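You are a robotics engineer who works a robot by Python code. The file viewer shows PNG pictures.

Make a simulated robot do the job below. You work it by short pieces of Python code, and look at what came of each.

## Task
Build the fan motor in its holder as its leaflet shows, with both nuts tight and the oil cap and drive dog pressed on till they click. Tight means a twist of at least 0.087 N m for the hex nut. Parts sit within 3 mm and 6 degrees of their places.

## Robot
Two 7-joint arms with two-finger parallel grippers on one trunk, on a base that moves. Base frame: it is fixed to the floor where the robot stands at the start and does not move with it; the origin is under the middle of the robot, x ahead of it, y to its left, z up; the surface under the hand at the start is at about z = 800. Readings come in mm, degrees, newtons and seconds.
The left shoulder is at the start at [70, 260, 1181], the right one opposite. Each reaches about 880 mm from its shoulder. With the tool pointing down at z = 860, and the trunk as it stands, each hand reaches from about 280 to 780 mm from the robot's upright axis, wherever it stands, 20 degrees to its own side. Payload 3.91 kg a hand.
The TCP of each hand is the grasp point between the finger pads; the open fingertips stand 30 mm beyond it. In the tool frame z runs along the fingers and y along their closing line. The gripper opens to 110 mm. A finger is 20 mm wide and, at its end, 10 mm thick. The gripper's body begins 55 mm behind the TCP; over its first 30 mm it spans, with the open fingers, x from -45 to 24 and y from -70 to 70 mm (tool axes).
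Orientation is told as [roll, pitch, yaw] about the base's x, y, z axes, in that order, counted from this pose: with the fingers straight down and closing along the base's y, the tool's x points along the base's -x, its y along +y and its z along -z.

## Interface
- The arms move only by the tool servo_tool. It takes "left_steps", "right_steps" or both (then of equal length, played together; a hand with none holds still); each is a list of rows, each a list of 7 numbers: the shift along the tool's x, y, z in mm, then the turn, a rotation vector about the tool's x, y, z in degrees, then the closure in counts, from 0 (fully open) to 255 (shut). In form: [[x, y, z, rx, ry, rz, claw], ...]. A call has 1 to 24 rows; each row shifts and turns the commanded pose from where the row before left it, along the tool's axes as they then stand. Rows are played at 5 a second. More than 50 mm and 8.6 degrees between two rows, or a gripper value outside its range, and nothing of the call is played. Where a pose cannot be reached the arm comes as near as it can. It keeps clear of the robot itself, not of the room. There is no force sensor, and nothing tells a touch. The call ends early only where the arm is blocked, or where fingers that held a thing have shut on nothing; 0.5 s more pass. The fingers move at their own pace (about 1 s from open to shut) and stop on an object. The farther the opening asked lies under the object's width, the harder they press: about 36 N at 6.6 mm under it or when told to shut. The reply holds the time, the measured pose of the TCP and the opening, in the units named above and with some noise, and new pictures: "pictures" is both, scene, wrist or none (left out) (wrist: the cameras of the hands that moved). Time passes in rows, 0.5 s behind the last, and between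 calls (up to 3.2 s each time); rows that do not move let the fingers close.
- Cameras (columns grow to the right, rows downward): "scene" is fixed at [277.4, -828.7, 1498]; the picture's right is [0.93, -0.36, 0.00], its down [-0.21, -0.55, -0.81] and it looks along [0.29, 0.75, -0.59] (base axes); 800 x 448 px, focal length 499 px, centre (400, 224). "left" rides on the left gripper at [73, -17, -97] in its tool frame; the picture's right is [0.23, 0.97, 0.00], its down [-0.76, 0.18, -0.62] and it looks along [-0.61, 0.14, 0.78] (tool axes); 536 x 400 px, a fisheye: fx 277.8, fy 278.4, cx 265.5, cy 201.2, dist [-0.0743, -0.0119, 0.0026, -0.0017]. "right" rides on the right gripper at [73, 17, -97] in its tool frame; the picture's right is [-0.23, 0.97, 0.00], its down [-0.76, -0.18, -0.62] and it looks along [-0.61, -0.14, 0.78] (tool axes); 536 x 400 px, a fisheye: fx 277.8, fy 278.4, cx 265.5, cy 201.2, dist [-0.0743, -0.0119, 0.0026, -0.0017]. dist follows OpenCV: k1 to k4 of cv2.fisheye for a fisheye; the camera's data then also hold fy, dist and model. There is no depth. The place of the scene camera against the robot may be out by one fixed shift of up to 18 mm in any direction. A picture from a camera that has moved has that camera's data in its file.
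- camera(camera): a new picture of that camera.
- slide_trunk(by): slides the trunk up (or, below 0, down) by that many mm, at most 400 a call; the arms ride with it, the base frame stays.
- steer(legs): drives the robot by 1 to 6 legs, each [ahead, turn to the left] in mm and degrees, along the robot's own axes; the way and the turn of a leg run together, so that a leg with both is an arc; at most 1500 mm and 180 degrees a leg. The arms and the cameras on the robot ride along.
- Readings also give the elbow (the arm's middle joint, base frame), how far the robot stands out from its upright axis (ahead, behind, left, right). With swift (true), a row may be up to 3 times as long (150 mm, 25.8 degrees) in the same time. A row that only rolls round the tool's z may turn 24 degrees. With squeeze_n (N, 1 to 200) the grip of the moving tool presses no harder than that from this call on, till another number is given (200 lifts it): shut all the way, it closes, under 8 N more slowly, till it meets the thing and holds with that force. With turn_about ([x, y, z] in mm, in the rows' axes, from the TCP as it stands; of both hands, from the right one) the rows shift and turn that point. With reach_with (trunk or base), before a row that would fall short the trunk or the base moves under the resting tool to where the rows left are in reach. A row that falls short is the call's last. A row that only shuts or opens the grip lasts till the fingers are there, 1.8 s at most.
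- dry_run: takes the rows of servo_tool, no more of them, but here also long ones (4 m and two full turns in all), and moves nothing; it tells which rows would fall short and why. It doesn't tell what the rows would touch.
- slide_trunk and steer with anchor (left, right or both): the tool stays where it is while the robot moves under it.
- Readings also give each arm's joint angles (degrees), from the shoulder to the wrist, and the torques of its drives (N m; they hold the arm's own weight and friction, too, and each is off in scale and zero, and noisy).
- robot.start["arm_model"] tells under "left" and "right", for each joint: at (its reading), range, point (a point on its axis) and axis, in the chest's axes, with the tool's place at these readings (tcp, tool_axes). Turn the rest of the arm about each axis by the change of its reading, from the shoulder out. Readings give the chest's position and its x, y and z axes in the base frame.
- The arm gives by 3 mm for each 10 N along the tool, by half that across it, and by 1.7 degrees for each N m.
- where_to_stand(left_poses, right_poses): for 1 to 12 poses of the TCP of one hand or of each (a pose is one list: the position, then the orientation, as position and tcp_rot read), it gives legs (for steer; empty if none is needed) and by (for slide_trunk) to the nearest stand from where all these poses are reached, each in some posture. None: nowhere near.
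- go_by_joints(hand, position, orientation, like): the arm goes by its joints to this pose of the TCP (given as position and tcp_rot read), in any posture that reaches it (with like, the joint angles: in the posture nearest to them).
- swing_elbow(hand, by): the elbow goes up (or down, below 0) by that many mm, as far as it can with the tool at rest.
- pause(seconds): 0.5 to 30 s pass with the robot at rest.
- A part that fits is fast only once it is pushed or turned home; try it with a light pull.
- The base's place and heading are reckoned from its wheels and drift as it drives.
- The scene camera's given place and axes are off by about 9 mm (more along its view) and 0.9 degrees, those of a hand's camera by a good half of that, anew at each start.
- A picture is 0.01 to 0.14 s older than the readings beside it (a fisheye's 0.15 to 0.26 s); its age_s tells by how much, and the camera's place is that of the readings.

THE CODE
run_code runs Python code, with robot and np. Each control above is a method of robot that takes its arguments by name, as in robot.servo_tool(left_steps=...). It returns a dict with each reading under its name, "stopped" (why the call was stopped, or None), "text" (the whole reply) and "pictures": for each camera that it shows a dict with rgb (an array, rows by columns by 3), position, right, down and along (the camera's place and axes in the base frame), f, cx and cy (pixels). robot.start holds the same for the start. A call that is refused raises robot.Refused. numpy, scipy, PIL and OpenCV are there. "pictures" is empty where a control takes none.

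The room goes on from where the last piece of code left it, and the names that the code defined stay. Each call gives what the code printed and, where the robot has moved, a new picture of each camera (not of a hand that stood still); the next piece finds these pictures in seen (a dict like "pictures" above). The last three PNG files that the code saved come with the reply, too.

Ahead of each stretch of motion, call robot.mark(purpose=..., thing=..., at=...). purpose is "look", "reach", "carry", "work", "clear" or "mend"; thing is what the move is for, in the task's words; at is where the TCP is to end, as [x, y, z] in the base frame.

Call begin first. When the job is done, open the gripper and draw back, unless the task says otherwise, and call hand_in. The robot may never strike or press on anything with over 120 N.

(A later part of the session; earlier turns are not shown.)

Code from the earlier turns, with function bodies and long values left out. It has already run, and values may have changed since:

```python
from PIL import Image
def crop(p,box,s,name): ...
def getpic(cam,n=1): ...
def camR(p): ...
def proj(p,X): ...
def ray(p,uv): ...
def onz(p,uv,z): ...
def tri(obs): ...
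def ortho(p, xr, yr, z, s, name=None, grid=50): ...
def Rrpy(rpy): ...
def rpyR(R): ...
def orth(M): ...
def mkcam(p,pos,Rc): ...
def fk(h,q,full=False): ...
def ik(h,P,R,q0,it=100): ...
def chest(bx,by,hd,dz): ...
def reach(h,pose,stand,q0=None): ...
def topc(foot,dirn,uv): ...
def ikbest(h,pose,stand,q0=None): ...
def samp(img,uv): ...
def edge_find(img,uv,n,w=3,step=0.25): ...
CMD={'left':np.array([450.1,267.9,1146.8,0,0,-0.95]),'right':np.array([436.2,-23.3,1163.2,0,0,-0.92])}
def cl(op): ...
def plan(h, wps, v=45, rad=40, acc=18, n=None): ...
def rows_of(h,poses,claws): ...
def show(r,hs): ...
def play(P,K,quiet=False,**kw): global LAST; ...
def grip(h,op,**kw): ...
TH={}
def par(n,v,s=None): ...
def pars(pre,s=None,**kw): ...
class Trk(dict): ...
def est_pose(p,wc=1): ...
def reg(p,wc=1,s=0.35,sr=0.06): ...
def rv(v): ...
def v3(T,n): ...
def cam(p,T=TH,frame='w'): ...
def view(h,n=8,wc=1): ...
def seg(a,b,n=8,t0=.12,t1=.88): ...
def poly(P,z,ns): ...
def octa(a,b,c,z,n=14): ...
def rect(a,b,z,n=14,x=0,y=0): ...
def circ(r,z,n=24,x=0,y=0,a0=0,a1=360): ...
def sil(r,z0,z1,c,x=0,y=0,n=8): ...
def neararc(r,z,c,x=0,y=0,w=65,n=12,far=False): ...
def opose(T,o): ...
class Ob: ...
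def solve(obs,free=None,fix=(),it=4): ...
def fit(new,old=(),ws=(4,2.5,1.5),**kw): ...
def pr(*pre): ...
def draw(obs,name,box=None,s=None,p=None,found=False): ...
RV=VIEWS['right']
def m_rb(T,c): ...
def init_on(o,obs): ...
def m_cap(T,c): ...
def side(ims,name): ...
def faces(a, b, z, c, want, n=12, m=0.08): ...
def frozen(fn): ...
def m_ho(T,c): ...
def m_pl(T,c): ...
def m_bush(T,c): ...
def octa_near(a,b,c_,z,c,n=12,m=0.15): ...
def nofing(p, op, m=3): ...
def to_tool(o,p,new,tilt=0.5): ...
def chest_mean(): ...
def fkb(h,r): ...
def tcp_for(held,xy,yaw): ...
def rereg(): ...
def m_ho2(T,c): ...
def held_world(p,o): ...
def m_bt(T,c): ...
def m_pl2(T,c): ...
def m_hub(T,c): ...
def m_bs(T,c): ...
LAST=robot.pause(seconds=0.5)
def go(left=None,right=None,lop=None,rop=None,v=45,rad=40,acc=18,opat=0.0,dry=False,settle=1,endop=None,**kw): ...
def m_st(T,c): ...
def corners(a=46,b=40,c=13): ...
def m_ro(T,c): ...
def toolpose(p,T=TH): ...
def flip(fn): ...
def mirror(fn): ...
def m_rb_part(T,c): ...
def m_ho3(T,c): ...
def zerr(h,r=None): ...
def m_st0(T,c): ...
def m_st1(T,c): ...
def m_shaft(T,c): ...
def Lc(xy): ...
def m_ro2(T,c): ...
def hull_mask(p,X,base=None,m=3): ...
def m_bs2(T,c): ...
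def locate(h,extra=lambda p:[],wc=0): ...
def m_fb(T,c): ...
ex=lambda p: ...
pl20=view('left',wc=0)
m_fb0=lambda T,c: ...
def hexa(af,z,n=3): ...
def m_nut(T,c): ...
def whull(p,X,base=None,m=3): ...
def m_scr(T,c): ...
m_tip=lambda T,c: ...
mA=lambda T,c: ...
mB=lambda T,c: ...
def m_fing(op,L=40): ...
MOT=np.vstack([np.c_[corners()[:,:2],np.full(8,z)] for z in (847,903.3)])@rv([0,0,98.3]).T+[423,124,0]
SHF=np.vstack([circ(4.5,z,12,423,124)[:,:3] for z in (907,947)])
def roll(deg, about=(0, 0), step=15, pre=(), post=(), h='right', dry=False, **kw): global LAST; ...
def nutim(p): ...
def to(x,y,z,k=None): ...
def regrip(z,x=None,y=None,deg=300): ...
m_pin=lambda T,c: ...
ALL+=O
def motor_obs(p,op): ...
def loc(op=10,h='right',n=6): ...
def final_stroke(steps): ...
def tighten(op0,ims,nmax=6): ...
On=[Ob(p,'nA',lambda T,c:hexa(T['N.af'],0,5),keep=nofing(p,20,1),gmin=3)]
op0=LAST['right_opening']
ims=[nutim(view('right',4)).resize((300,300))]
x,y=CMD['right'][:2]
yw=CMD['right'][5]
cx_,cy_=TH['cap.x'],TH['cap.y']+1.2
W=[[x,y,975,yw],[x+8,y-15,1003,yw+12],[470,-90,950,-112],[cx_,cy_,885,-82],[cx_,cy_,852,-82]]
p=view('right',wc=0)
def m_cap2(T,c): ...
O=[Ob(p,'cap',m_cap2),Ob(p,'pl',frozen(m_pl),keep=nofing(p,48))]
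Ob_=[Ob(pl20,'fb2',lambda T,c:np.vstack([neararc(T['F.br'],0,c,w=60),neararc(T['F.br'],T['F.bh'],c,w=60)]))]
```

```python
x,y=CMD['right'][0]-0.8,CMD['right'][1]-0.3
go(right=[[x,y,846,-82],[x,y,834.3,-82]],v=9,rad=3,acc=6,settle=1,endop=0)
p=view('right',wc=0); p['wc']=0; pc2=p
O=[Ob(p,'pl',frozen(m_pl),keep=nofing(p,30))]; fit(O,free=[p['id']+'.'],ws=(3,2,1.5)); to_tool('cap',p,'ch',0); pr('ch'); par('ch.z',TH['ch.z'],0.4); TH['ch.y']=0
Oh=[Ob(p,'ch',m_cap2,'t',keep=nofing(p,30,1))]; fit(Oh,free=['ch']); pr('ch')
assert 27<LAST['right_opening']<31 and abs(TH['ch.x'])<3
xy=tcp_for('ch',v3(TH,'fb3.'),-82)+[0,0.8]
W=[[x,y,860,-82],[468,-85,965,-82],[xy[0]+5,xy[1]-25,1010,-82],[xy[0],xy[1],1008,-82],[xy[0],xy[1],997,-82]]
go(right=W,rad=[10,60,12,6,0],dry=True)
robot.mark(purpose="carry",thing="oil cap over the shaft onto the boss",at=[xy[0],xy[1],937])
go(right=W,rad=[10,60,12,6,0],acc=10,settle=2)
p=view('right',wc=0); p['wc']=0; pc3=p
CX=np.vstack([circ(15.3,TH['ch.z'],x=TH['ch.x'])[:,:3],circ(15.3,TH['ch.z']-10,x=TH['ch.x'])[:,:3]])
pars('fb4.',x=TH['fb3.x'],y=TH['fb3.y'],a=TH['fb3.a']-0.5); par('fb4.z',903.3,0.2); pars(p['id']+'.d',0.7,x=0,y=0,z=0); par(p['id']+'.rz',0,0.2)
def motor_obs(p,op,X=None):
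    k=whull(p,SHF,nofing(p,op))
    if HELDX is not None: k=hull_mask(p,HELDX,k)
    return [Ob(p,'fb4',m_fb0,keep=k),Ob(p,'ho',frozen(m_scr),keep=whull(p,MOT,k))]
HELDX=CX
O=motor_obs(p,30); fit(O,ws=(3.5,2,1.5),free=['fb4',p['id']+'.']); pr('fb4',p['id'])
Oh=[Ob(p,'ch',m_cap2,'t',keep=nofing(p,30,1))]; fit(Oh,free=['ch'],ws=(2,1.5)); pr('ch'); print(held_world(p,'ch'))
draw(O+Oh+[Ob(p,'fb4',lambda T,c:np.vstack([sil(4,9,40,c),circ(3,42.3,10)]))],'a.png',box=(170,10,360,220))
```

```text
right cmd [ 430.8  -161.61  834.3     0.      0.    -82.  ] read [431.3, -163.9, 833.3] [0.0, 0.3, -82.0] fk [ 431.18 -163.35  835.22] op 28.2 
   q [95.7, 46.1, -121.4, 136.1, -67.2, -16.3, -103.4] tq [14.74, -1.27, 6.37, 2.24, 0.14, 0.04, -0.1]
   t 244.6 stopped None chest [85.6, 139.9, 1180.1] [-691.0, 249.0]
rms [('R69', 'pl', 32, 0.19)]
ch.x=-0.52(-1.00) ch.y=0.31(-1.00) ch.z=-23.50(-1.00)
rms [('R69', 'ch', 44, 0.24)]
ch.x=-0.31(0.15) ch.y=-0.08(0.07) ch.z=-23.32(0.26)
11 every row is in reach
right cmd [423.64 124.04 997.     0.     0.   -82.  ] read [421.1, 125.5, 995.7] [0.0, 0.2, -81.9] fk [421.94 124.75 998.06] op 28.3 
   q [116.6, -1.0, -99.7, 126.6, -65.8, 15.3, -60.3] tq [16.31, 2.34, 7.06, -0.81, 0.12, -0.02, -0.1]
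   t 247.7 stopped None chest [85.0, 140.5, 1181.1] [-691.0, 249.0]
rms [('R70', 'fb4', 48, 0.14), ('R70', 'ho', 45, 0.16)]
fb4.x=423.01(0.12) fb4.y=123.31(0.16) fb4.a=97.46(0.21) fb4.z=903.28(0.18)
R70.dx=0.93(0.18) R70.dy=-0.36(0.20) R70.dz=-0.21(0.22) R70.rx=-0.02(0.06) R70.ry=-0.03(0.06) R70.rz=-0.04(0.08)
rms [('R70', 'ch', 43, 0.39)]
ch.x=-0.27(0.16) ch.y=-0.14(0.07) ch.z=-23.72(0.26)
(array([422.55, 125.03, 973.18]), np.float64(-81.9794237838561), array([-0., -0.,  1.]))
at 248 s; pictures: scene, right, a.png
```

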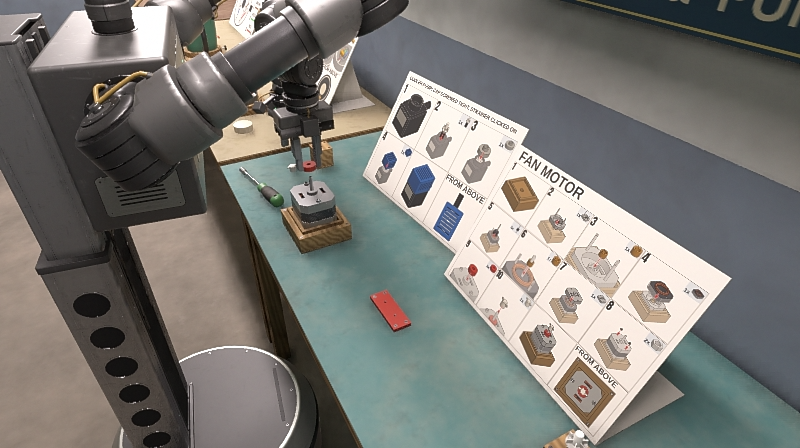

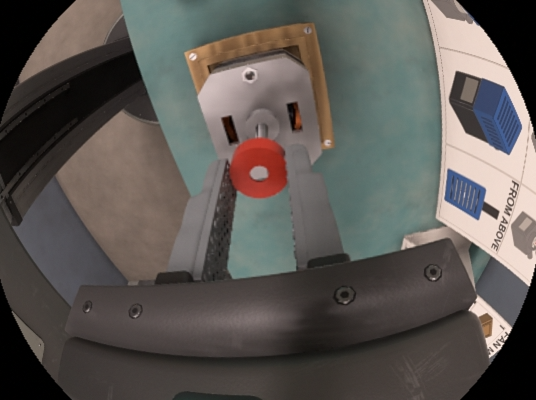

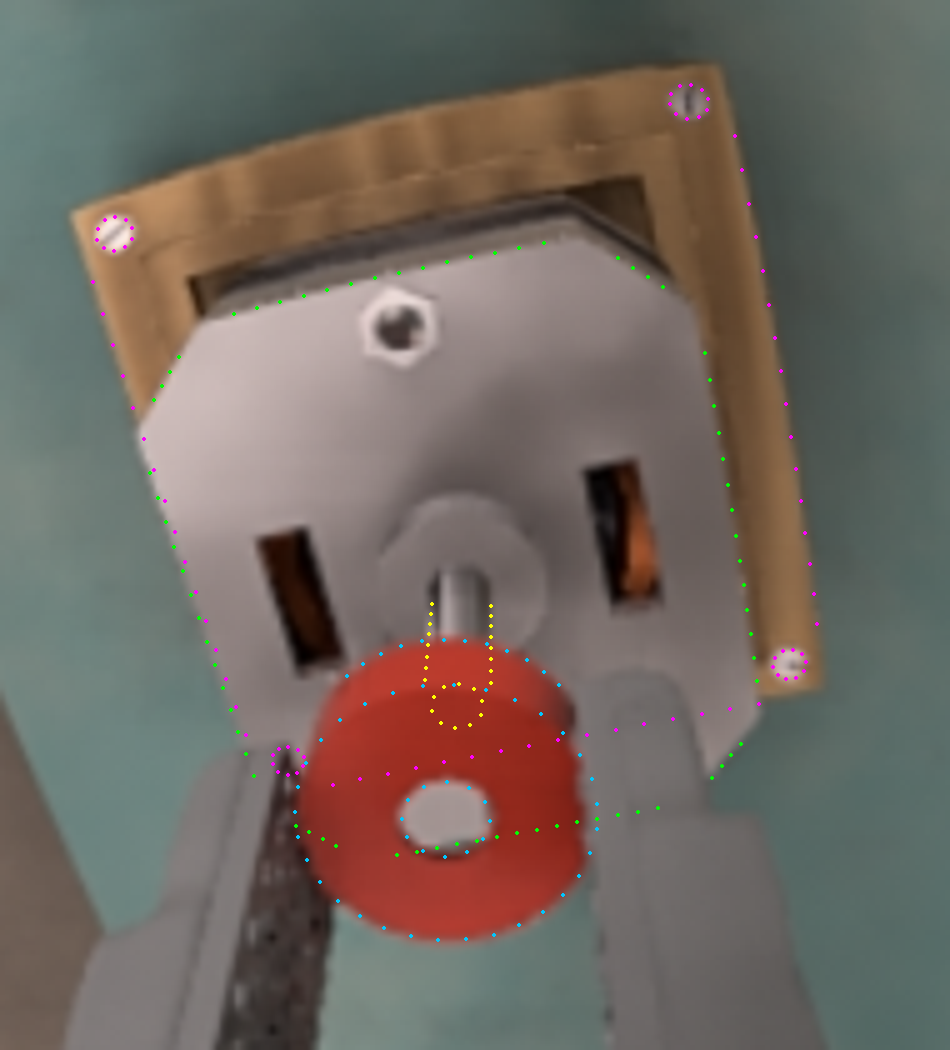

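```python
TH['ch.z']=-23.5; C0=v3(TH,'fb4.')
x,y=CMD['right'][0]-0.3,CMD['right'][1]-0.6
go(right=[[x,y,973.5,-82]],v=9,acc=5,settle=1)
p=loc(30); hw=held_world(p,'ch')[0]; e=C0-hw; print(hw,e); ims=[Image.fromarray(p['rgb']).crop((215,120,305,210)).resize((630,630),Image.LANCZOS)]
if np.hypot(*e[:2])<1.4:
    x,y=x+0.85*e[0],y+0.85*e[1]
    go(right=[[x,y,972,-82],[x,y,965,-82]],v=2.5,rad=1,acc=3,settle=0); print(zerr('right'))
    if zerr('right')<2:
        go(right=[[x,y,946,-82]],v=7,acc=4,settle=1); print(zerr('right'))
    p=loc(30); hw=held_world(p,'ch')[0]; e=C0-hw; print(hw,e); ims.append(Image.fromarray(p['rgb']).crop((215,120,305,210)).resize((630,630),Image.LANCZOS))
side(ims,'a.png')
```

```text
right cmd [423.34 123.44 973.5    0.     0.   -82.  ] read [423.5, 123.0, 974.5] [0.0, 0.2, -81.9] fk [422.88 122.67 975.33] op 28.3 
   q [113.8, -1.6, -101.9, 126.7, -65.7, 11.7, -60.6] tq [15.85, 1.95, 6.87, -0.52, 0.07, -0.03, -0.1]
   t 249.0 stopped None chest [85.0, 140.9, 1181.1] [-691.0, 249.0]
rms [('R71', 'fb4', 44, 0.25), ('R71', 'ho', 42, 0.23)]
[423.36 122.93 951.56] [ -0.35   0.38 -48.28]
right cmd [423.05 123.76 965.     0.     0.   -82.  ] read [423.7, 122.3, 966.0] [0.0, 0.2, -81.9] fk [422.23 122.74 965.98] op 28.3 
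   q [112.6, -2.0, -102.7, 126.7, -65.7, 10.2, -60.6] tq [16.15, 2.04, 7.09, -0.39, 0.12, -0.06, -0.03]
   t 250.3 stopped None chest [85.1, 140.8, 1181.1] [-691.0, 249.0]
0.9881158417526876
right cmd [423.05 123.76 946.     0.     0.   -82.  ] read [422.6, 122.1, 946.3] [0.0, 0.2, -81.9] fk [422.3  122.02 946.22] op 28.3 
   q [110.8, -2.9, -105.4, 126.3, -64.6, 7.4, -60.9] tq [17.24, 2.83, 7.41, -0.47, 0.04, 0.06, -0.1]
   t 251.7 stopped None chest [85.1, 140.7, 1181.5] [-691.0, 249.0]
0.26012396102294133
rms [('R72', 'fb4', 50, 0.22), ('R72', 'ho', 41, 0.25)]
[423.32 122.69 922.85] [ -0.31   0.62 -19.57]
at 252 s; pictures: scene, right, a.png
```

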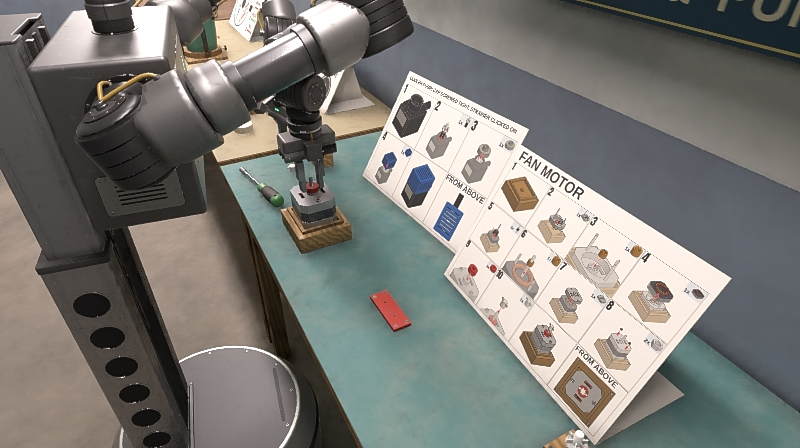

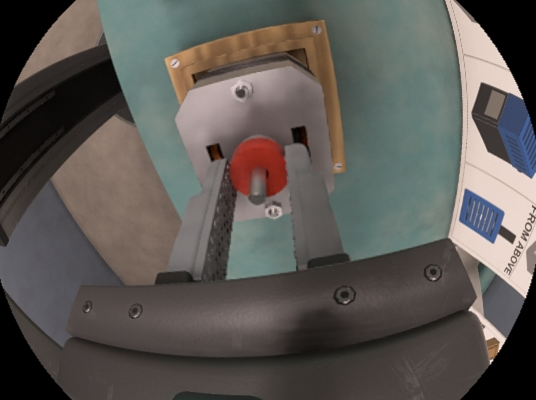

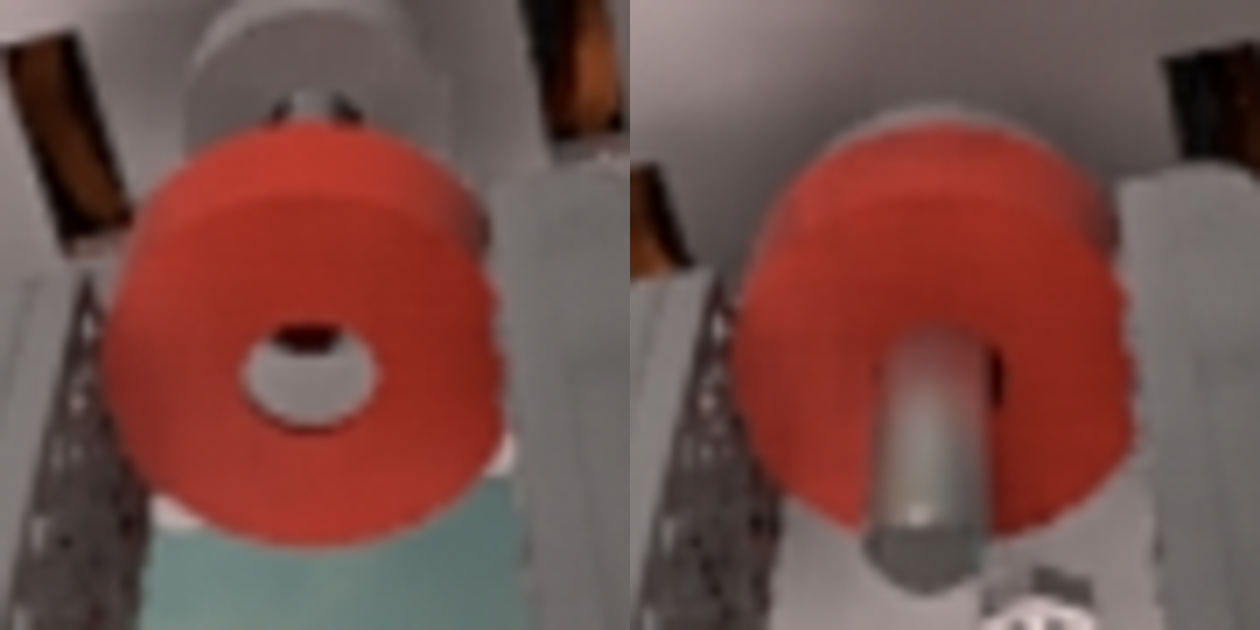

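```python
robot.mark(purpose="work",thing="press the oil cap on till it clicks",at=[x,y,936.8])
x,y=x-0.4,y+0.5
def m_cap3(T,c): return np.vstack([neararc(T['C.r'],0,c,w=150,n=32),neararc(T['C.r'],-T['C.h'],c,w=50,n=12)])
def capz(p,op=30):
    pars('cw.',0.25,x=C0[0],y=C0[1]); par('cw.z',toolpose(p)[0][2]-23.3,3)
    O=[Ob(p,'cw',m_cap3,keep=nofing(p,op,1))]; fit(O,free=['cw'],ws=(3,2,1.5)); pr('cw'); print('tcp',toolpose(p)[0]); return draw(O,None,box=(215,120,305,225),s=6)
go(right=[[x,y,944.5,-82],[x,y,934,-82]],v=3,rad=1,acc=3,settle=1)
p=loc(30); ims=[capz(p)]
go(right=[[x,y,927,-82]],v=2,acc=3,settle=1)
p=loc(30); ims.append(capz(p))
side(ims,'a.png')
```

```text
right cmd [422.65 124.26 934.     0.     0.   -82.  ] read [422.2, 122.4, 936.2] [0.1, 0.3, -82.0] fk [422.16 122.81 937.67] op 28.3 
   q [109.6, -3.2, -106.1, 126.1, -64.6, 5.9, -61.1] tq [12.81, -0.03, 4.51, 0.56, 0.23, 0.29, -0.12]
   t 253.2 stopped None chest [84.7, 140.3, 1181.3] [-691.0, 249.0]
rms [('R73', 'fb4', 46, 0.26), ('R73', 'ho', 42, 0.24)]
rms [('R73', 'cw', 22, 0.3)]
cw.x=422.90(0.08) cw.y=123.28(0.18) cw.z=913.83(0.35)
tcp [422.96 122.93 937.54]
right cmd [422.65 124.26 927.     0.     0.   -82.  ] read [421.5, 124.3, 935.6] [0.4, 0.0, -81.9] fk [422.59 123.3  934.69] op 28.4 
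   q [109.3, -3.6, -106.4, 125.9, -64.8, 5.4, -61.1] tq [9.34, -1.39, 3.37, 0.79, 1.22, -0.02, -0.1]
   t 254.5 stopped None chest [83.7, 139.4, 1180.1] [-691.0, 249.0]
rms [('R74', 'fb4', 44, 0.25), ('R74', 'ho', 42, 0.24)]
rms [('R74', 'cw', 26, 0.29)]
cw.x=422.87(0.08) cw.y=123.24(0.17) cw.z=913.81(0.32)
tcp [422.73 123.23 935.3 ]
at 255 s; pictures: scene, right, a.png
```

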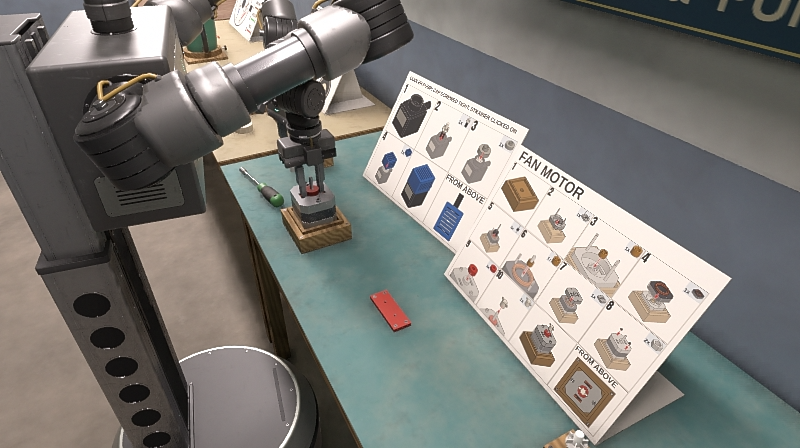

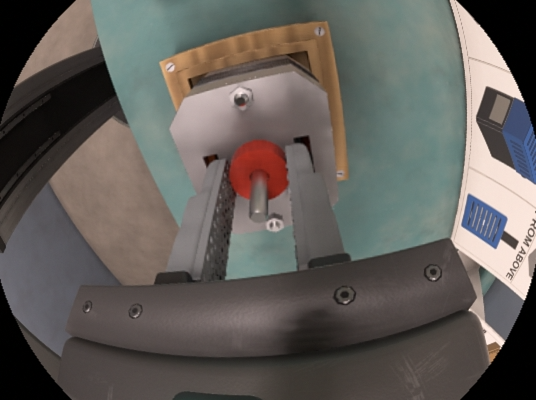

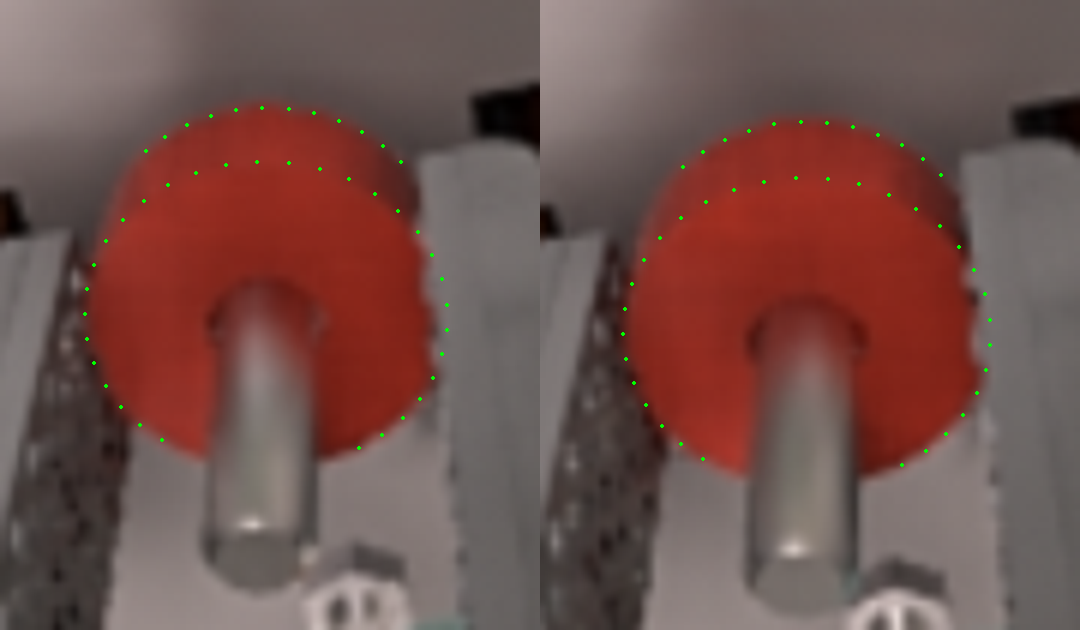

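```python
robot.mark(purpose="work",thing="check the oil cap with a light pull",at=[x,y,937.8])
go(right=[[x,y-0.3,937.8,-82]],v=4,acc=3,settle=2)
p=loc(30); ims=[capz(p)]
pars('fbx.',x=TH['fb4.x'],y=TH['fb4.y'],z=TH['fb4.z'],a=TH['fb4.a'])
o=p['O'][0]; O=[Ob(p,'fbx',m_fb0,keep=o.keep),p['O'][1]]; fit(O,free=['fbx',p['id']+'.'],ws=(2,1.5)); pr('fbx'); ims.append(capz(p))
side(ims,'a.png')
```

```text
right cmd [422.65 123.96 937.8    0.     0.   -82.  ] read [422.2, 122.2, 938.5] [-0.1, 0.1, -81.9] fk [421.95 122.21 939.28] op 28.1 
   q [109.8, -3.2, -105.9, 126.2, -64.8, 6.2, -61.0] tq [16.87, 2.71, 7.07, 0.08, -0.17, 0.22, -0.1]
   t 256.0 stopped None chest [84.5, 139.3, 1181.5] [-691.0, 249.0]
rms [('R75', 'fb4', 48, 0.23), ('R75', 'ho', 41, 0.26)]
rms [('R75', 'cw', 25, 0.23)]
cw.x=422.68(0.08) cw.y=123.11(0.18) cw.z=918.36(0.35)
tcp [422.74 122.91 938.78]
rms [('R75', 'fbx', 48, 0.2), ('R75', 'ho', 42, 0.24)]
fbx.x=423.13(0.13) fbx.y=123.31(0.16) fbx.z=903.03(0.26) fbx.a=97.80(0.19)
rms [('R75', 'cw', 23, 0.14)]
cw.x=422.73(0.08) cw.y=123.13(0.18) cw.z=918.27(0.35)
tcp [422.82 122.93 938.7 ]
at 256 s; pictures: scene, right, a.png
```

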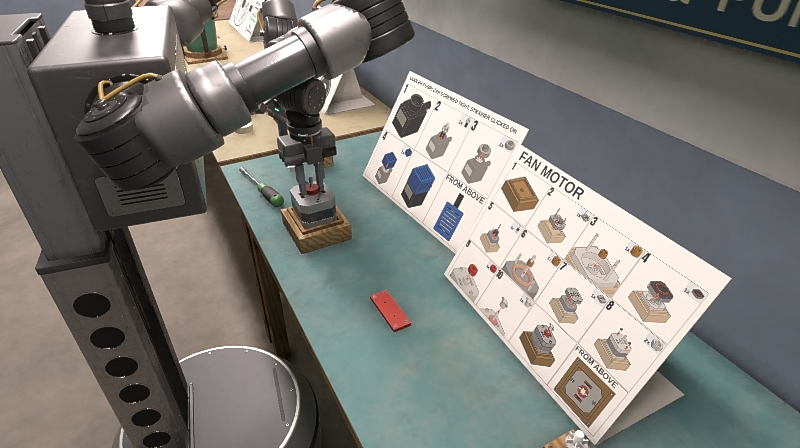

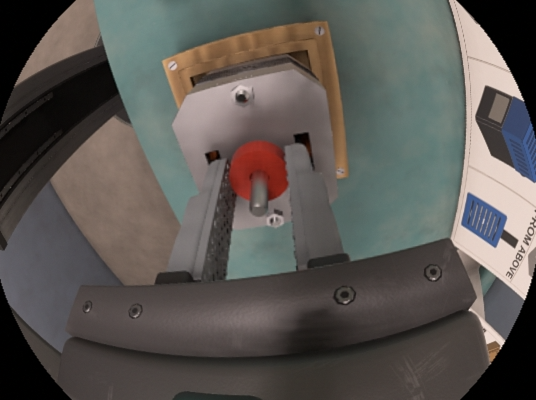

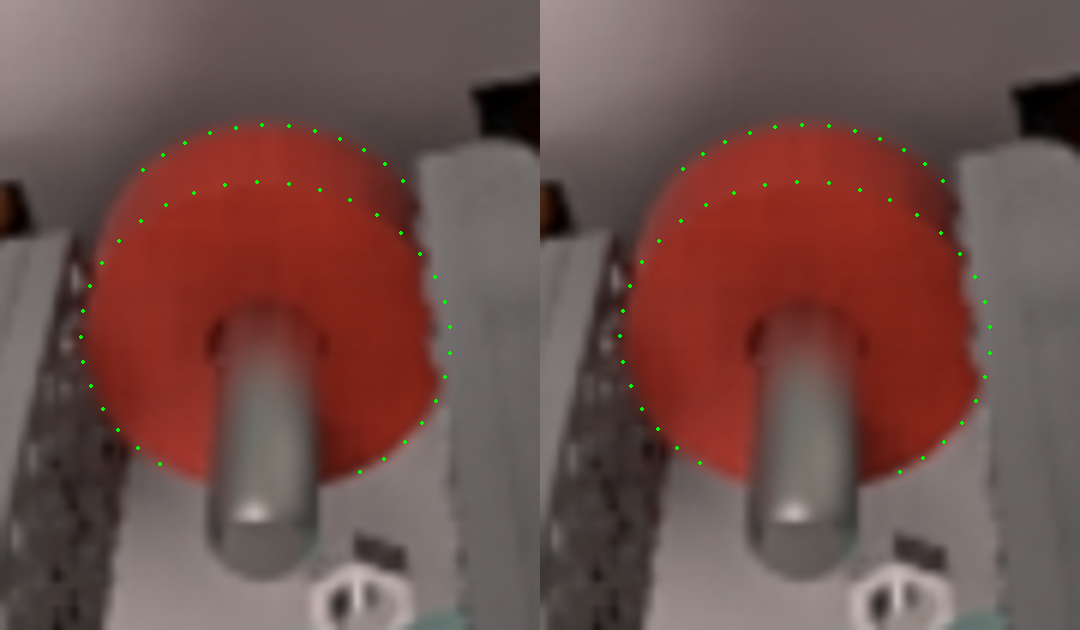

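```python
robot.mark(purpose="mend",thing="oil cap: lift it clear and set it on again",at=[x,y,934])
y=CMD['right'][1]+0.3
go(right=[[x,y,953,-82]],v=8,acc=5,settle=0,quiet=True)
go(right=[[x,y,944,-82],[x,y,932.5,-82]],v=[6,3],rad=0,acc=4,settle=0)
p=loc(30); ims=[capz(p)]
robot.mark(purpose="work",thing="press the oil cap on till it clicks",at=[x,y,944])
Pp=[np.array([x,y,z,0,0,-82]) for z in (934,934,940,947,950,950,950)]
play({'right':Pp},{'right':[cl(38)]*5+[cl(13.5)]*2})
p=loc(14); ims.append(capz(p,14))
assert 11.5<LAST['right_opening']<15.5
go(right=[[x,y,930.5,-82]],v=3,acc=3,settle=2)
p=loc(14); ims.append(capz(p,14))
side(ims,'a.png')
```

```text
right cmd [422.65 124.26 932.5    0.     0.   -82.  ] read [422.6, 123.5, 936.0] [0.0, 0.1, -82.0] fk [422.59 123.36 936.1 ] op 28.1 
   q [109.2, -3.4, -106.0, 125.8, -65.1, 5.8, -61.2] tq [14.47, 0.8, 6.05, 0.42, 0.24, -0.08, -0.05]
   t 258.6 stopped None chest [85.1, 140.2, 1181.5] [-691.0, 249.0]
rms [('R76', 'fb4', 44, 0.26), ('R76', 'ho', 43, 0.26)]
rms [('R76', 'cw', 23, 0.21)]
cw.x=422.68(0.08) cw.y=123.26(0.17) cw.z=915.17(0.32)
tcp [422.77 123.28 935.85]
right cmd [422.65 124.26 950.     0.     0.   -82.  ] read [422.7, 123.5, 951.6] [0.0, 0.1, -82.0] fk [422.49 123.02 951.1 ] op 13.2 
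   q [111.0, -2.8, -104.4, 126.3, -65.4, 8.0, -60.7] tq [16.41, 1.79, 7.15, -0.26, 0.11, -0.02, -0.09]
   t 260.9 stopped None chest [85.6, 140.4, 1181.3] [-691.0, 249.0]
rms [('R77', 'fb4', 52, 0.23), ('R77', 'ho', 44, 0.31)]
rms [('R77', 'cw', 9, 0.11)]
cw.x=422.88(0.14) cw.y=123.35(0.24) cw.z=926.49(0.57)
tcp [422.92 123.43 950.64]
right cmd [422.65 124.26 930.5    0.     0.   -82.  ] read [422.0, 123.8, 945.7] [0.6, 0.1, -82.0] fk [423.5  123.64 945.72] op 13.2 
   q [110.2, -3.0, -104.8, 126.1, -65.6, 6.9, -60.9] tq [4.91, -2.86, -0.12, 2.22, 1.52, 0.24, -0.06]
   t 263.0 stopped None chest [84.1, 139.7, 1181.5] [-691.0, 249.0]
rms [('R78', 'fb4', 50, 0.27), ('R78', 'ho', 41, 0.3)]
rms [('R78', 'cw', 9, 0.09)]
cw.x=422.87(0.16) cw.y=123.29(0.24) cw.z=925.98(0.54)
tcp [423.04 123.69 945.95]
at 263 s; pictures: scene, right, a.png
```

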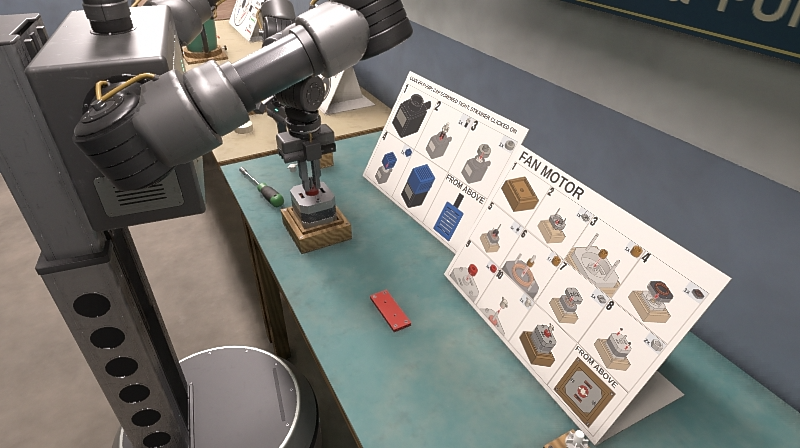

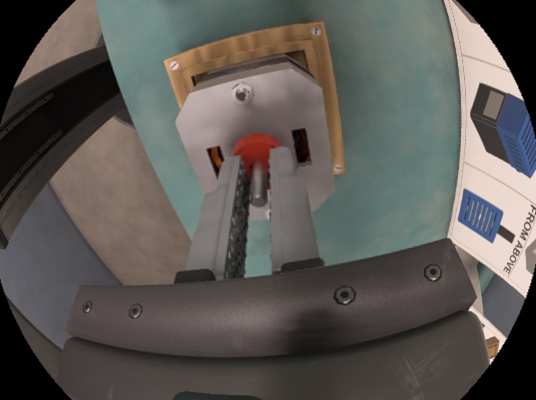

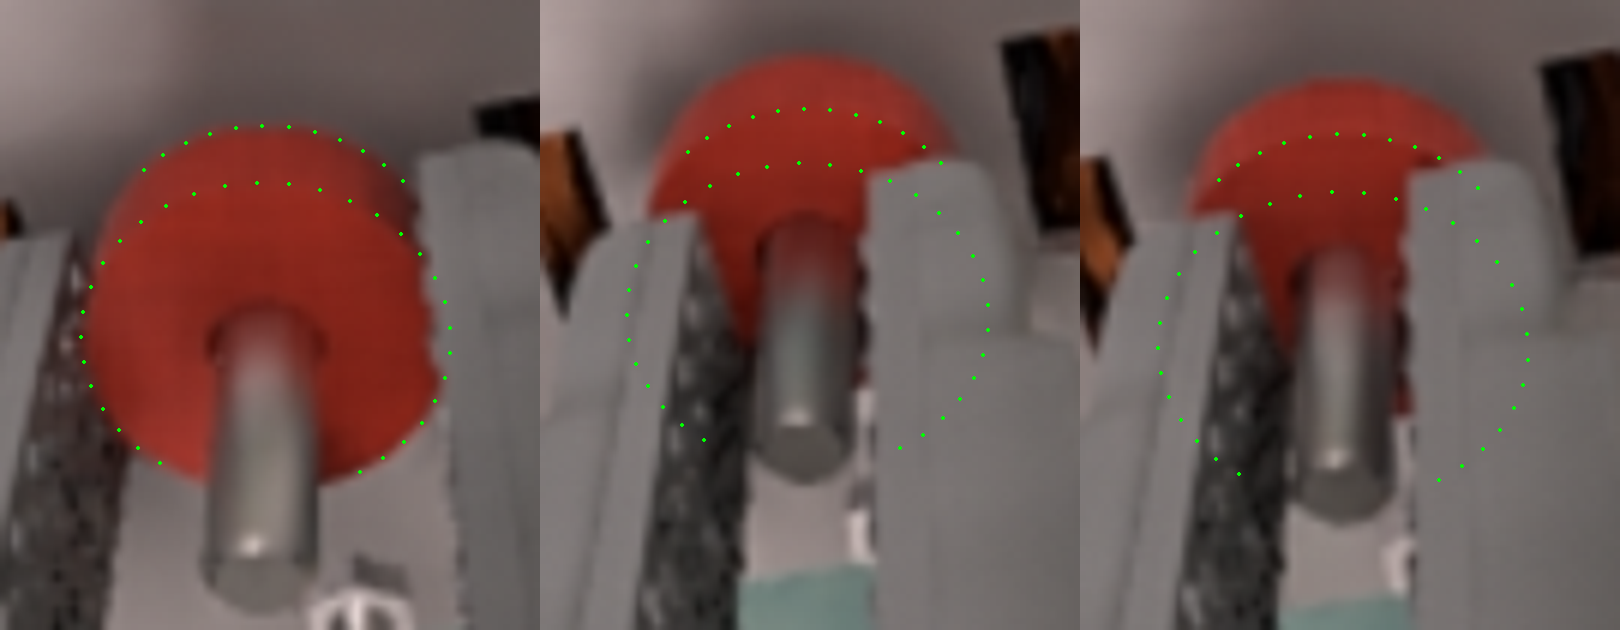

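```python
def capz(p,op=30,z0=914.3):
    pars('cw.',0.05,x=C0[0]-0.1,y=C0[1]); par('cw.z',z0,3)
    O=[Ob(p,'cw',m_cap3,keep=nofing(p,op,1),gmin=3)]; fit(O,free=['cw'],ws=(3,2,1.5)); pr('cw'); print('tcp',toolpose(p)[0]); return draw(O,None,box=(215,120,305,225),s=4)
side([capz(RV[i],op) for i,op in ((73,30),(74,30),(76,30),(77,14),(78,14))],'a.png')
```

```text
rms [('R73', 'cw', 24, 0.28)]
cw.x=422.91(0.04) cw.y=123.31(0.05) cw.z=913.93(0.15)
tcp [422.96 122.93 937.54]
rms [('R74', 'cw', 28, 0.28)]
cw.x=422.90(0.04) cw.y=123.31(0.05) cw.z=913.90(0.13)
tcp [422.73 123.23 935.3 ]
rms [('R76', 'cw', 28, 0.44)]
cw.x=422.86(0.04) cw.y=123.31(0.05) cw.z=915.34(0.14)
tcp [422.77 123.28 935.85]
rms [('R77', 'cw', 22, 0.36)]
cw.x=422.90(0.05) cw.y=123.32(0.05) cw.z=915.20(0.20)
tcp [422.92 123.43 950.64]
rms [('R78', 'cw', 22, 0.52)]
cw.x=422.90(0.05) cw.y=123.32(0.05) cw.z=915.25(0.20)
tcp [423.04 123.69 945.95]
at 263 s; pictures: a.png
```

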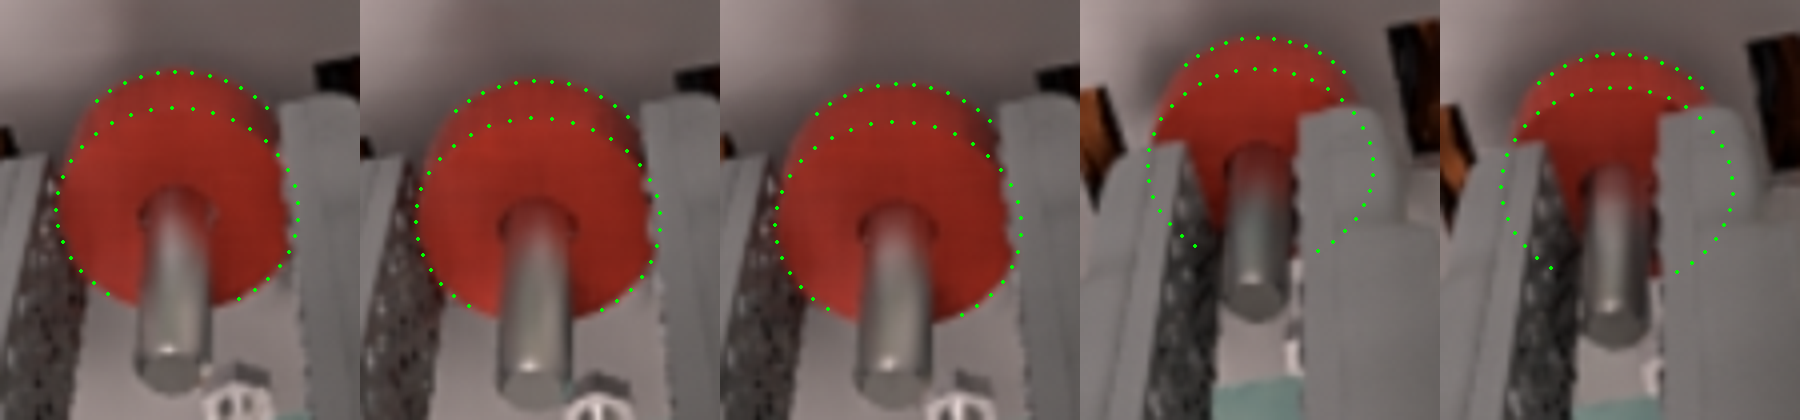

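```python
go(right=[[x,y,924,-82]],v=2,acc=3,settle=2)
p=loc(14); side([capz(p,14)],'a.png')
```

```text
right cmd [422.65 124.26 924.     0.     0.   -82.  ] read [421.9, 123.8, 945.6] [0.7, 0.0, -82.0] fk [423.7  124.13 945.19] op 13.2 
   q [110.1, -3.1, -104.8, 126.0, -65.7, 6.8, -61.0] tq [0.1, -4.07, -2.93, 2.89, 2.05, 0.13, -0.07]
   t 264.3 stopped None chest [82.4, 140.0, 1181.1] [-691.0, 249.0]
rms [('R79', 'fb4', 50, 0.2), ('R79', 'ho', 42, 0.25)]
rms [('R79', 'cw', 21, 0.48)]
cw.x=422.90(0.05) cw.y=123.32(0.05) cw.z=915.33(0.19)
tcp [422.89 123.69 945.83]
at 264 s; pictures: scene, a.png
```

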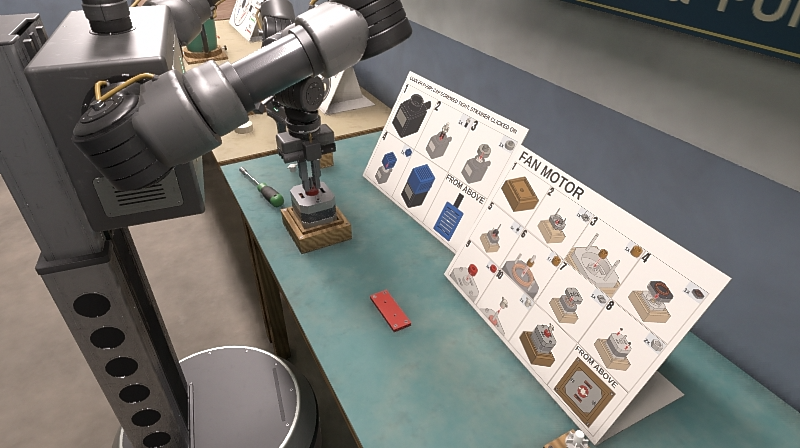

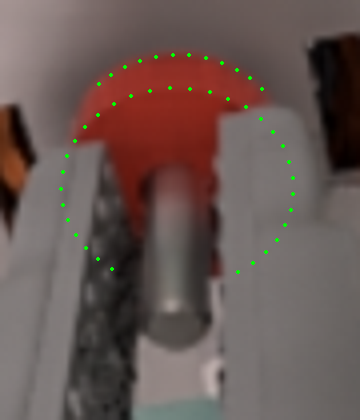

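```python
robot.mark(purpose="work",thing="check the oil cap with a light pull",at=[x,y,940])
Pp=[np.array([x,y,z,0,0,-82]) for z in (929,937,944,948,948.5,948.5,945,940,937.5,937.5,937.5)]
play({'right':Pp},{'right':[cl(13.5)]*4+[cl(36)]*6+[255]},squeeze_n=5)
p=loc(30); ims=[capz(p,30,915.2)]
print(LAST['right_opening'])
side(ims,'a.png')
```

```text
right cmd [422.65 124.26 937.5    0.     0.   -82.  ] read [421.4, 122.3, 938.4] [0.2, 0.0, -82.0] fk [422.5  122.63 939.29] op 28.6 
   q [109.8, -3.3, -105.9, 126.0, -64.9, 6.3, -60.9] tq [15.62, 1.34, 6.75, -0.41, 0.09, -0.02, -0.15]
   t 267.5 stopped None chest [84.0, 140.0, 1181.5] [-691.0, 249.0]
rms [('R80', 'fb4', 47, 0.31), ('R80', 'ho', 42, 0.28)]
rms [('R80', 'cw', 24, 0.41)]
cw.x=422.86(0.04) cw.y=123.31(0.05) cw.z=915.14(0.15)
tcp [422.66 123.16 938.53]
28.6
at 268 s; pictures: scene, right, a.png
```

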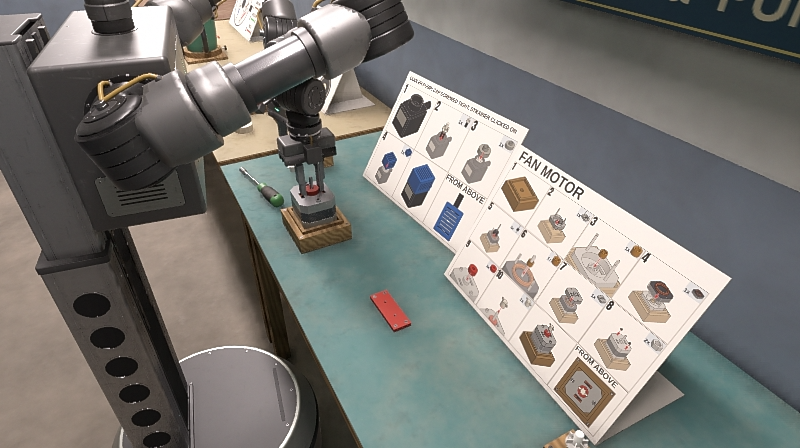

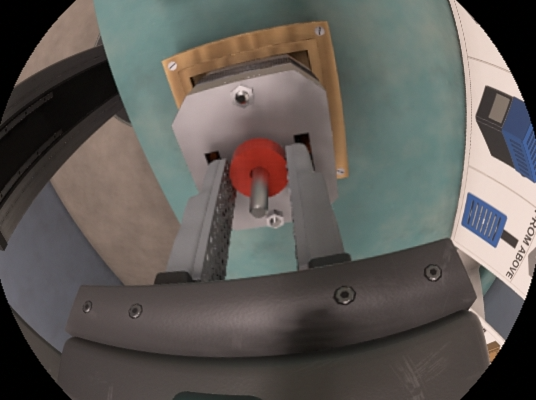

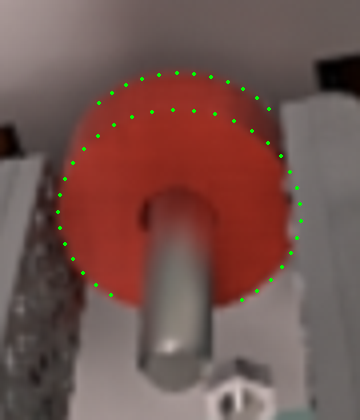

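```python
go(right=[[x,y,940,-82]],v=1,acc=2,settle=3)
p=loc(30); ims=[capz(p,30,915.5)]
side(ims,'a.png')
```

```text
right cmd [422.65 124.26 940.     0.     0.   -82.  ] read [421.5, 122.3, 938.4] [0.1, 0.0, -82.0] fk [422.83 122.84 939.51] op 28.6 
   q [109.8, -3.2, -105.9, 125.9, -64.8, 6.4, -61.1] tq [17.11, 2.68, 6.99, -0.68, -0.47, -0.34, -0.11]
   t 269.0 stopped None chest [83.8, 140.1, 1181.5] [-691.0, 249.0]
rms [('R81', 'fb4', 45, 0.25), ('R81', 'ho', 43, 0.26)]
rms [('R81', 'cw', 26, 0.33)]
cw.x=422.87(0.04) cw.y=123.31(0.05) cw.z=915.06(0.15)
tcp [422.86 123.18 938.53]
at 269 s; pictures: scene, a.png
```

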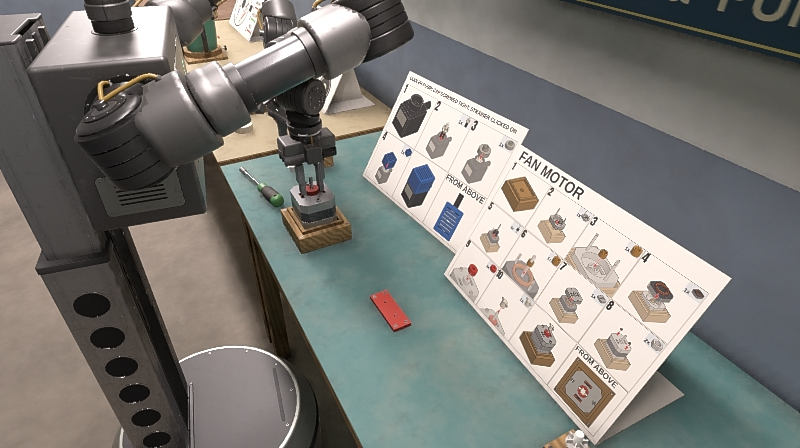

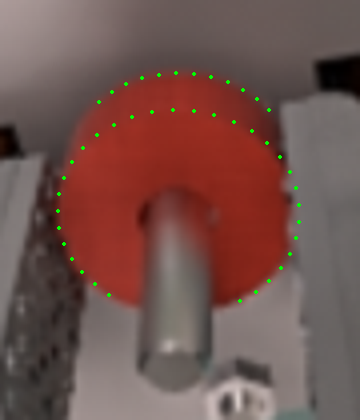

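```python
go(right=[[x,y,941.5,-82]],v=1,acc=2,settle=3)
p=loc(30); ims=[capz(p,30,915.5)]
side(ims,'a.png')
```

```text
right cmd [422.65 124.26 941.5    0.     0.   -82.  ] read [422.3, 123.0, 940.9] [0.1, 0.0, -82.0] fk [423.   122.87 942.13] op 28.6 
   q [110.1, -3.1, -105.6, 126.0, -64.9, 6.7, -61.0] tq [17.14, 1.57, 7.22, -0.24, -0.03, -0.01, -0.09]
   t 270.3 stopped None chest [84.2, 140.1, 1181.5] [-691.0, 249.0]
rms [('R82', 'fb4', 48, 0.21), ('R82', 'ho', 43, 0.26)]
rms [('R82', 'cw', 27, 0.53)]
cw.x=422.97(0.04) cw.y=123.31(0.05) cw.z=917.79(0.15)
tcp [423.41 122.93 940.83]
at 270 s; pictures: scene, a.png
```

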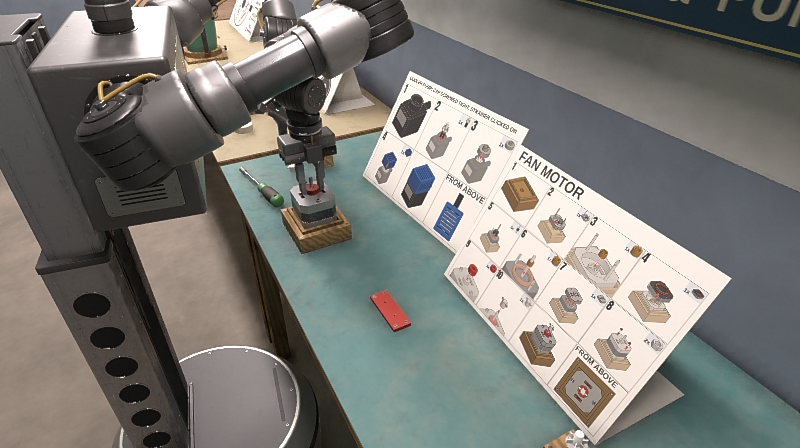

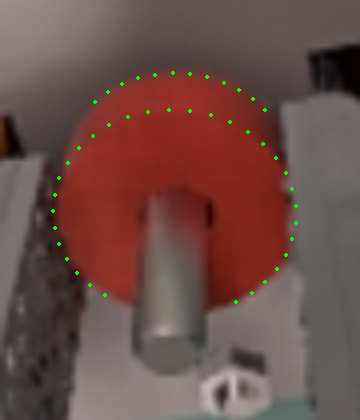

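```python
robot.mark(purpose="mend",thing="oil cap: lift it clear and set it on again",at=[x,y,946])
grip('right',8,squeeze_n=200)
go(right=[[x,y,984,-82]],v=12,acc=5,settle=0,quiet=True)
go(right=[[x+0.2,y-0.2,973.5,-82]],v=6,acc=5,settle=1)
p=loc(30)
Oh=[Ob(p,'ch',m_cap2,'t',keep=nofing(p,30,1))]; par('ch.z',-23.3,0.4); fit(Oh,free=['ch'],ws=(3,2,1.5)); pr('ch')
hw=held_world(p,'ch')[0]; e=C0-hw; print(hw,e); ims=[draw(Oh,None,box=(215,120,305,210),s=6)]
x,y=CMD['right'][:2]
if np.hypot(*e[:2])<1.4:
    x,y=x+0.85*e[0],y+0.85*e[1]
    go(right=[[x,y,972,-82],[x,y,965,-82]],v=2.5,rad=1,acc=3,settle=0); print(zerr('right'))
    if zerr('right')<2:
        go(right=[[x,y+0.3,946,-82]],v=7,acc=4,settle=1); print(zerr('right'))
    p=loc(30); hw=held_world(p,'ch')[0]; e=C0-hw; print(hw,e); ims.append(Image.fromarray(p['rgb']).crop((215,120,305,210)).resize((540,540),Image.LANCZOS))
side(ims,'a.png')
```

```text
right cmd [422.65 124.26 941.5    0.     0.   -82.  ] read [422.4, 123.1, 940.8] [0.1, 0.0, -82.0] fk [422.59 123.18 941.98] op 27.9 
   q [110.1, -3.2, -105.6, 126.0, -64.9, 6.7, -61.1] tq [16.65, 1.52, 7.42, -0.46, 0.03, -0.06, -0.12]
   t 271.3 stopped None chest [84.2, 140.1, 1181.5] [-691.0, 249.0]
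right cmd [422.85 124.06 973.5    0.     0.   -82.  ] read [422.9, 121.8, 974.4] [0.1, 0.0, -82.0] fk [421.92 121.91 974.54] op 28.4 
   q [113.8, -1.7, -102.0, 126.9, -65.7, 11.6, -60.4] tq [15.9, 2.38, 6.89, -0.81, 0.05, -0.06, -0.1]
   t 274.0 stopped None chest [84.2, 140.1, 1181.5] [-691.0, 249.0]
rms [('R83', 'fb4', 44, 0.2), ('R83', 'ho', 46, 0.22)]
rms [('R83', 'ch', 43, 0.34)]
ch.x=-0.07(0.16) ch.y=-0.09(0.08) ch.z=-23.60(0.26)
[422.74 121.99 949.99] [  0.27   1.33 -46.7 ]
right cmd [423.08 125.19 965.     0.     0.   -82.  ] read [422.9, 123.7, 965.5] [0.1, 0.0, -82.0] fk [422.74 123.45 966.05] op 28.4 
   q [112.7, -2.2, -102.8, 126.4, -65.7, 10.4, -60.7] tq [16.36, 1.74, 7.19, -0.2, 0.1, -0.06, -0.07]
   t 275.4 stopped None chest [84.2, 140.1, 1181.5] [-691.0, 249.0]
0.7734497512057033
right cmd [423.08 125.49 946.     0.     0.   -82.  ] read [422.0, 123.5, 946.6] [0.1, 0.0, -82.0] fk [422.47 124.47 946.39] op 28.4 
   q [110.7, -3.2, -105.2, 125.9, -64.8, 7.5, -60.9] tq [16.16, 1.69, 6.92, -0.55, 0.19, -0.13, -0.09]
   t 276.7 stopped None chest [84.9, 139.5, 1181.4] [-691.0, 249.0]
0.4945354507335651
rms [('R84', 'fb4', 47, 0.27), ('R84', 'ho', 44, 0.21)]
[422.93 124.18 923.99] [  0.09  -0.86 -20.71]
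at 277 s; pictures: scene, right, a.png
```

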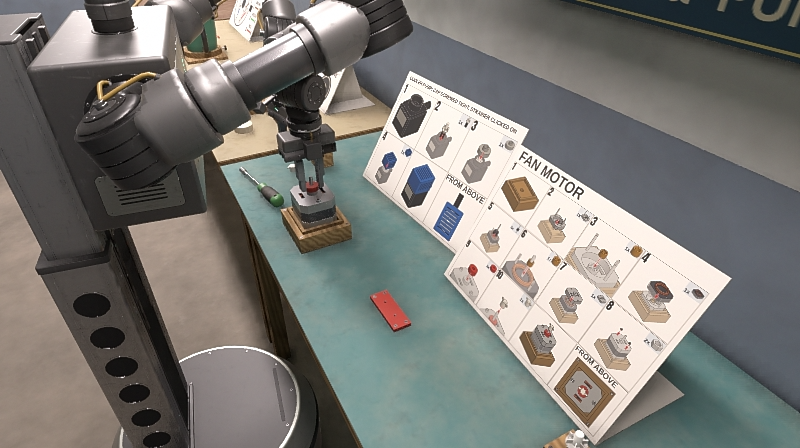

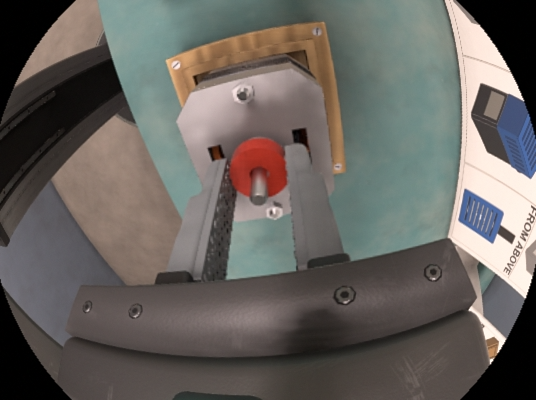

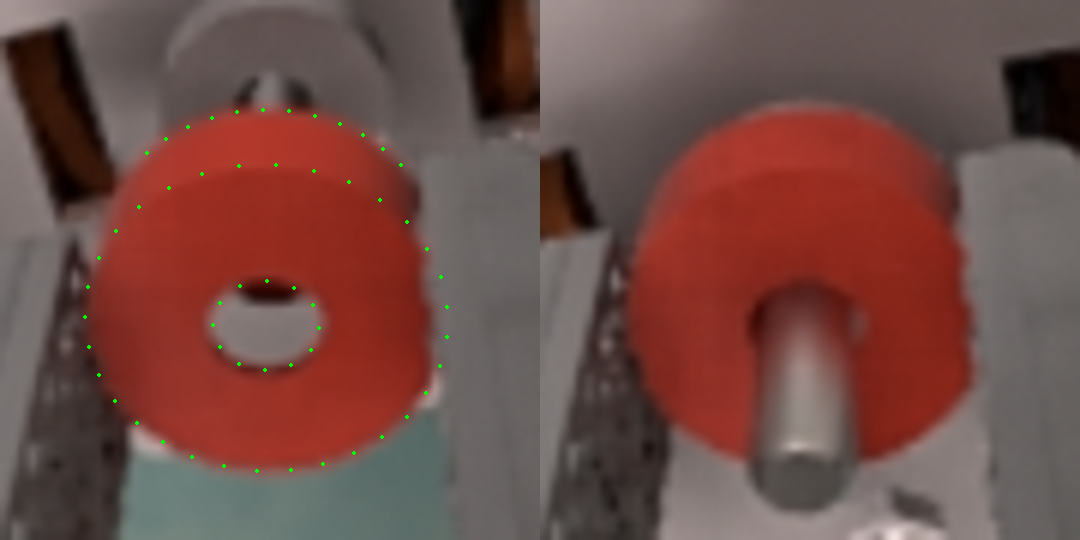

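```python
import io,contextlib
def quiet(f,*a,**k):
    with contextlib.redirect_stdout(io.StringIO()): return f(*a,**k)
robot.mark(purpose="work",thing="press the oil cap on till it clicks",at=[x,y,937])
x,y=CMD['right'][0],CMD['right'][1]-0.7
for i,z in enumerate((941,939.5,938.5,937.5,936.5,935.5,934.5,933)):
    go(right=([[x,y,945,-82]] if i==0 else [])+[[x,y,z,-82]],v=2,rad=0.5,acc=3,settle=1,quiet=True)
    p=quiet(loc,30); quiet(capz,p,30,toolpose(p)[0][2]-23.5)
    print(z,'tcp',toolpose(p)[0],'lag %.2f'%(toolpose(p)[0][2]-z),'zerr %.2f'%zerr('right'),'cap %.2f'%TH['cw.z'],LAST['right_joint torques'],LAST['right_opening'])
```

```text
941 tcp [423.31 123.39 941.74] lag 0.74 zerr 0.24 cap 918.00 [16.48, 1.56, 7.39, -0.65, 0.11, -0.06, -0.13] 28.4
939.5 tcp [423.32 123.34 939.61] lag 0.11 zerr -0.04 cap 916.01 [16.54, 1.34, 7.67, 0.13, 0.31, -0.06, -0.11] 28.4
938.5 tcp [422.83 123.48 938.43] lag -0.07 zerr -0.26 cap 914.50 [16.8, 1.96, 7.07, -0.16, 0.29, -0.05, -0.08] 28.4
937.5 tcp [423.2  123.4  938.37] lag 0.87 zerr 0.72 cap 914.60 [16.26, 2.0, 6.17, 0.58, -0.04, 0.14, -0.08] 28.4
936.5 tcp [423.03 123.25 938.28] lag 1.78 zerr 1.67 cap 914.75 [15.48, 1.26, 6.47, -0.09, 0.25, -0.02, -0.07] 28.4
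935.5 tcp [422.93 123.31 938.2 ] lag 2.70 zerr 2.67 cap 914.55 [15.09, 1.5, 6.14, 0.01, 0.26, -0.06, -0.13] 28.4
934.5 tcp [422.93 123.07 937.28] lag 2.78 zerr 2.67 cap 914.04 [13.93, 1.29, 5.39, 1.01, 0.12, 0.19, -0.08] 28.4
933 tcp [422.89 123.06 937.27] lag 4.27 zerr 4.17 cap 914.00 [13.43, 0.93, 4.86, 0.85, 0.2, 0.28, -0.1] 28.4
at 283 s; pictures: scene, right
```

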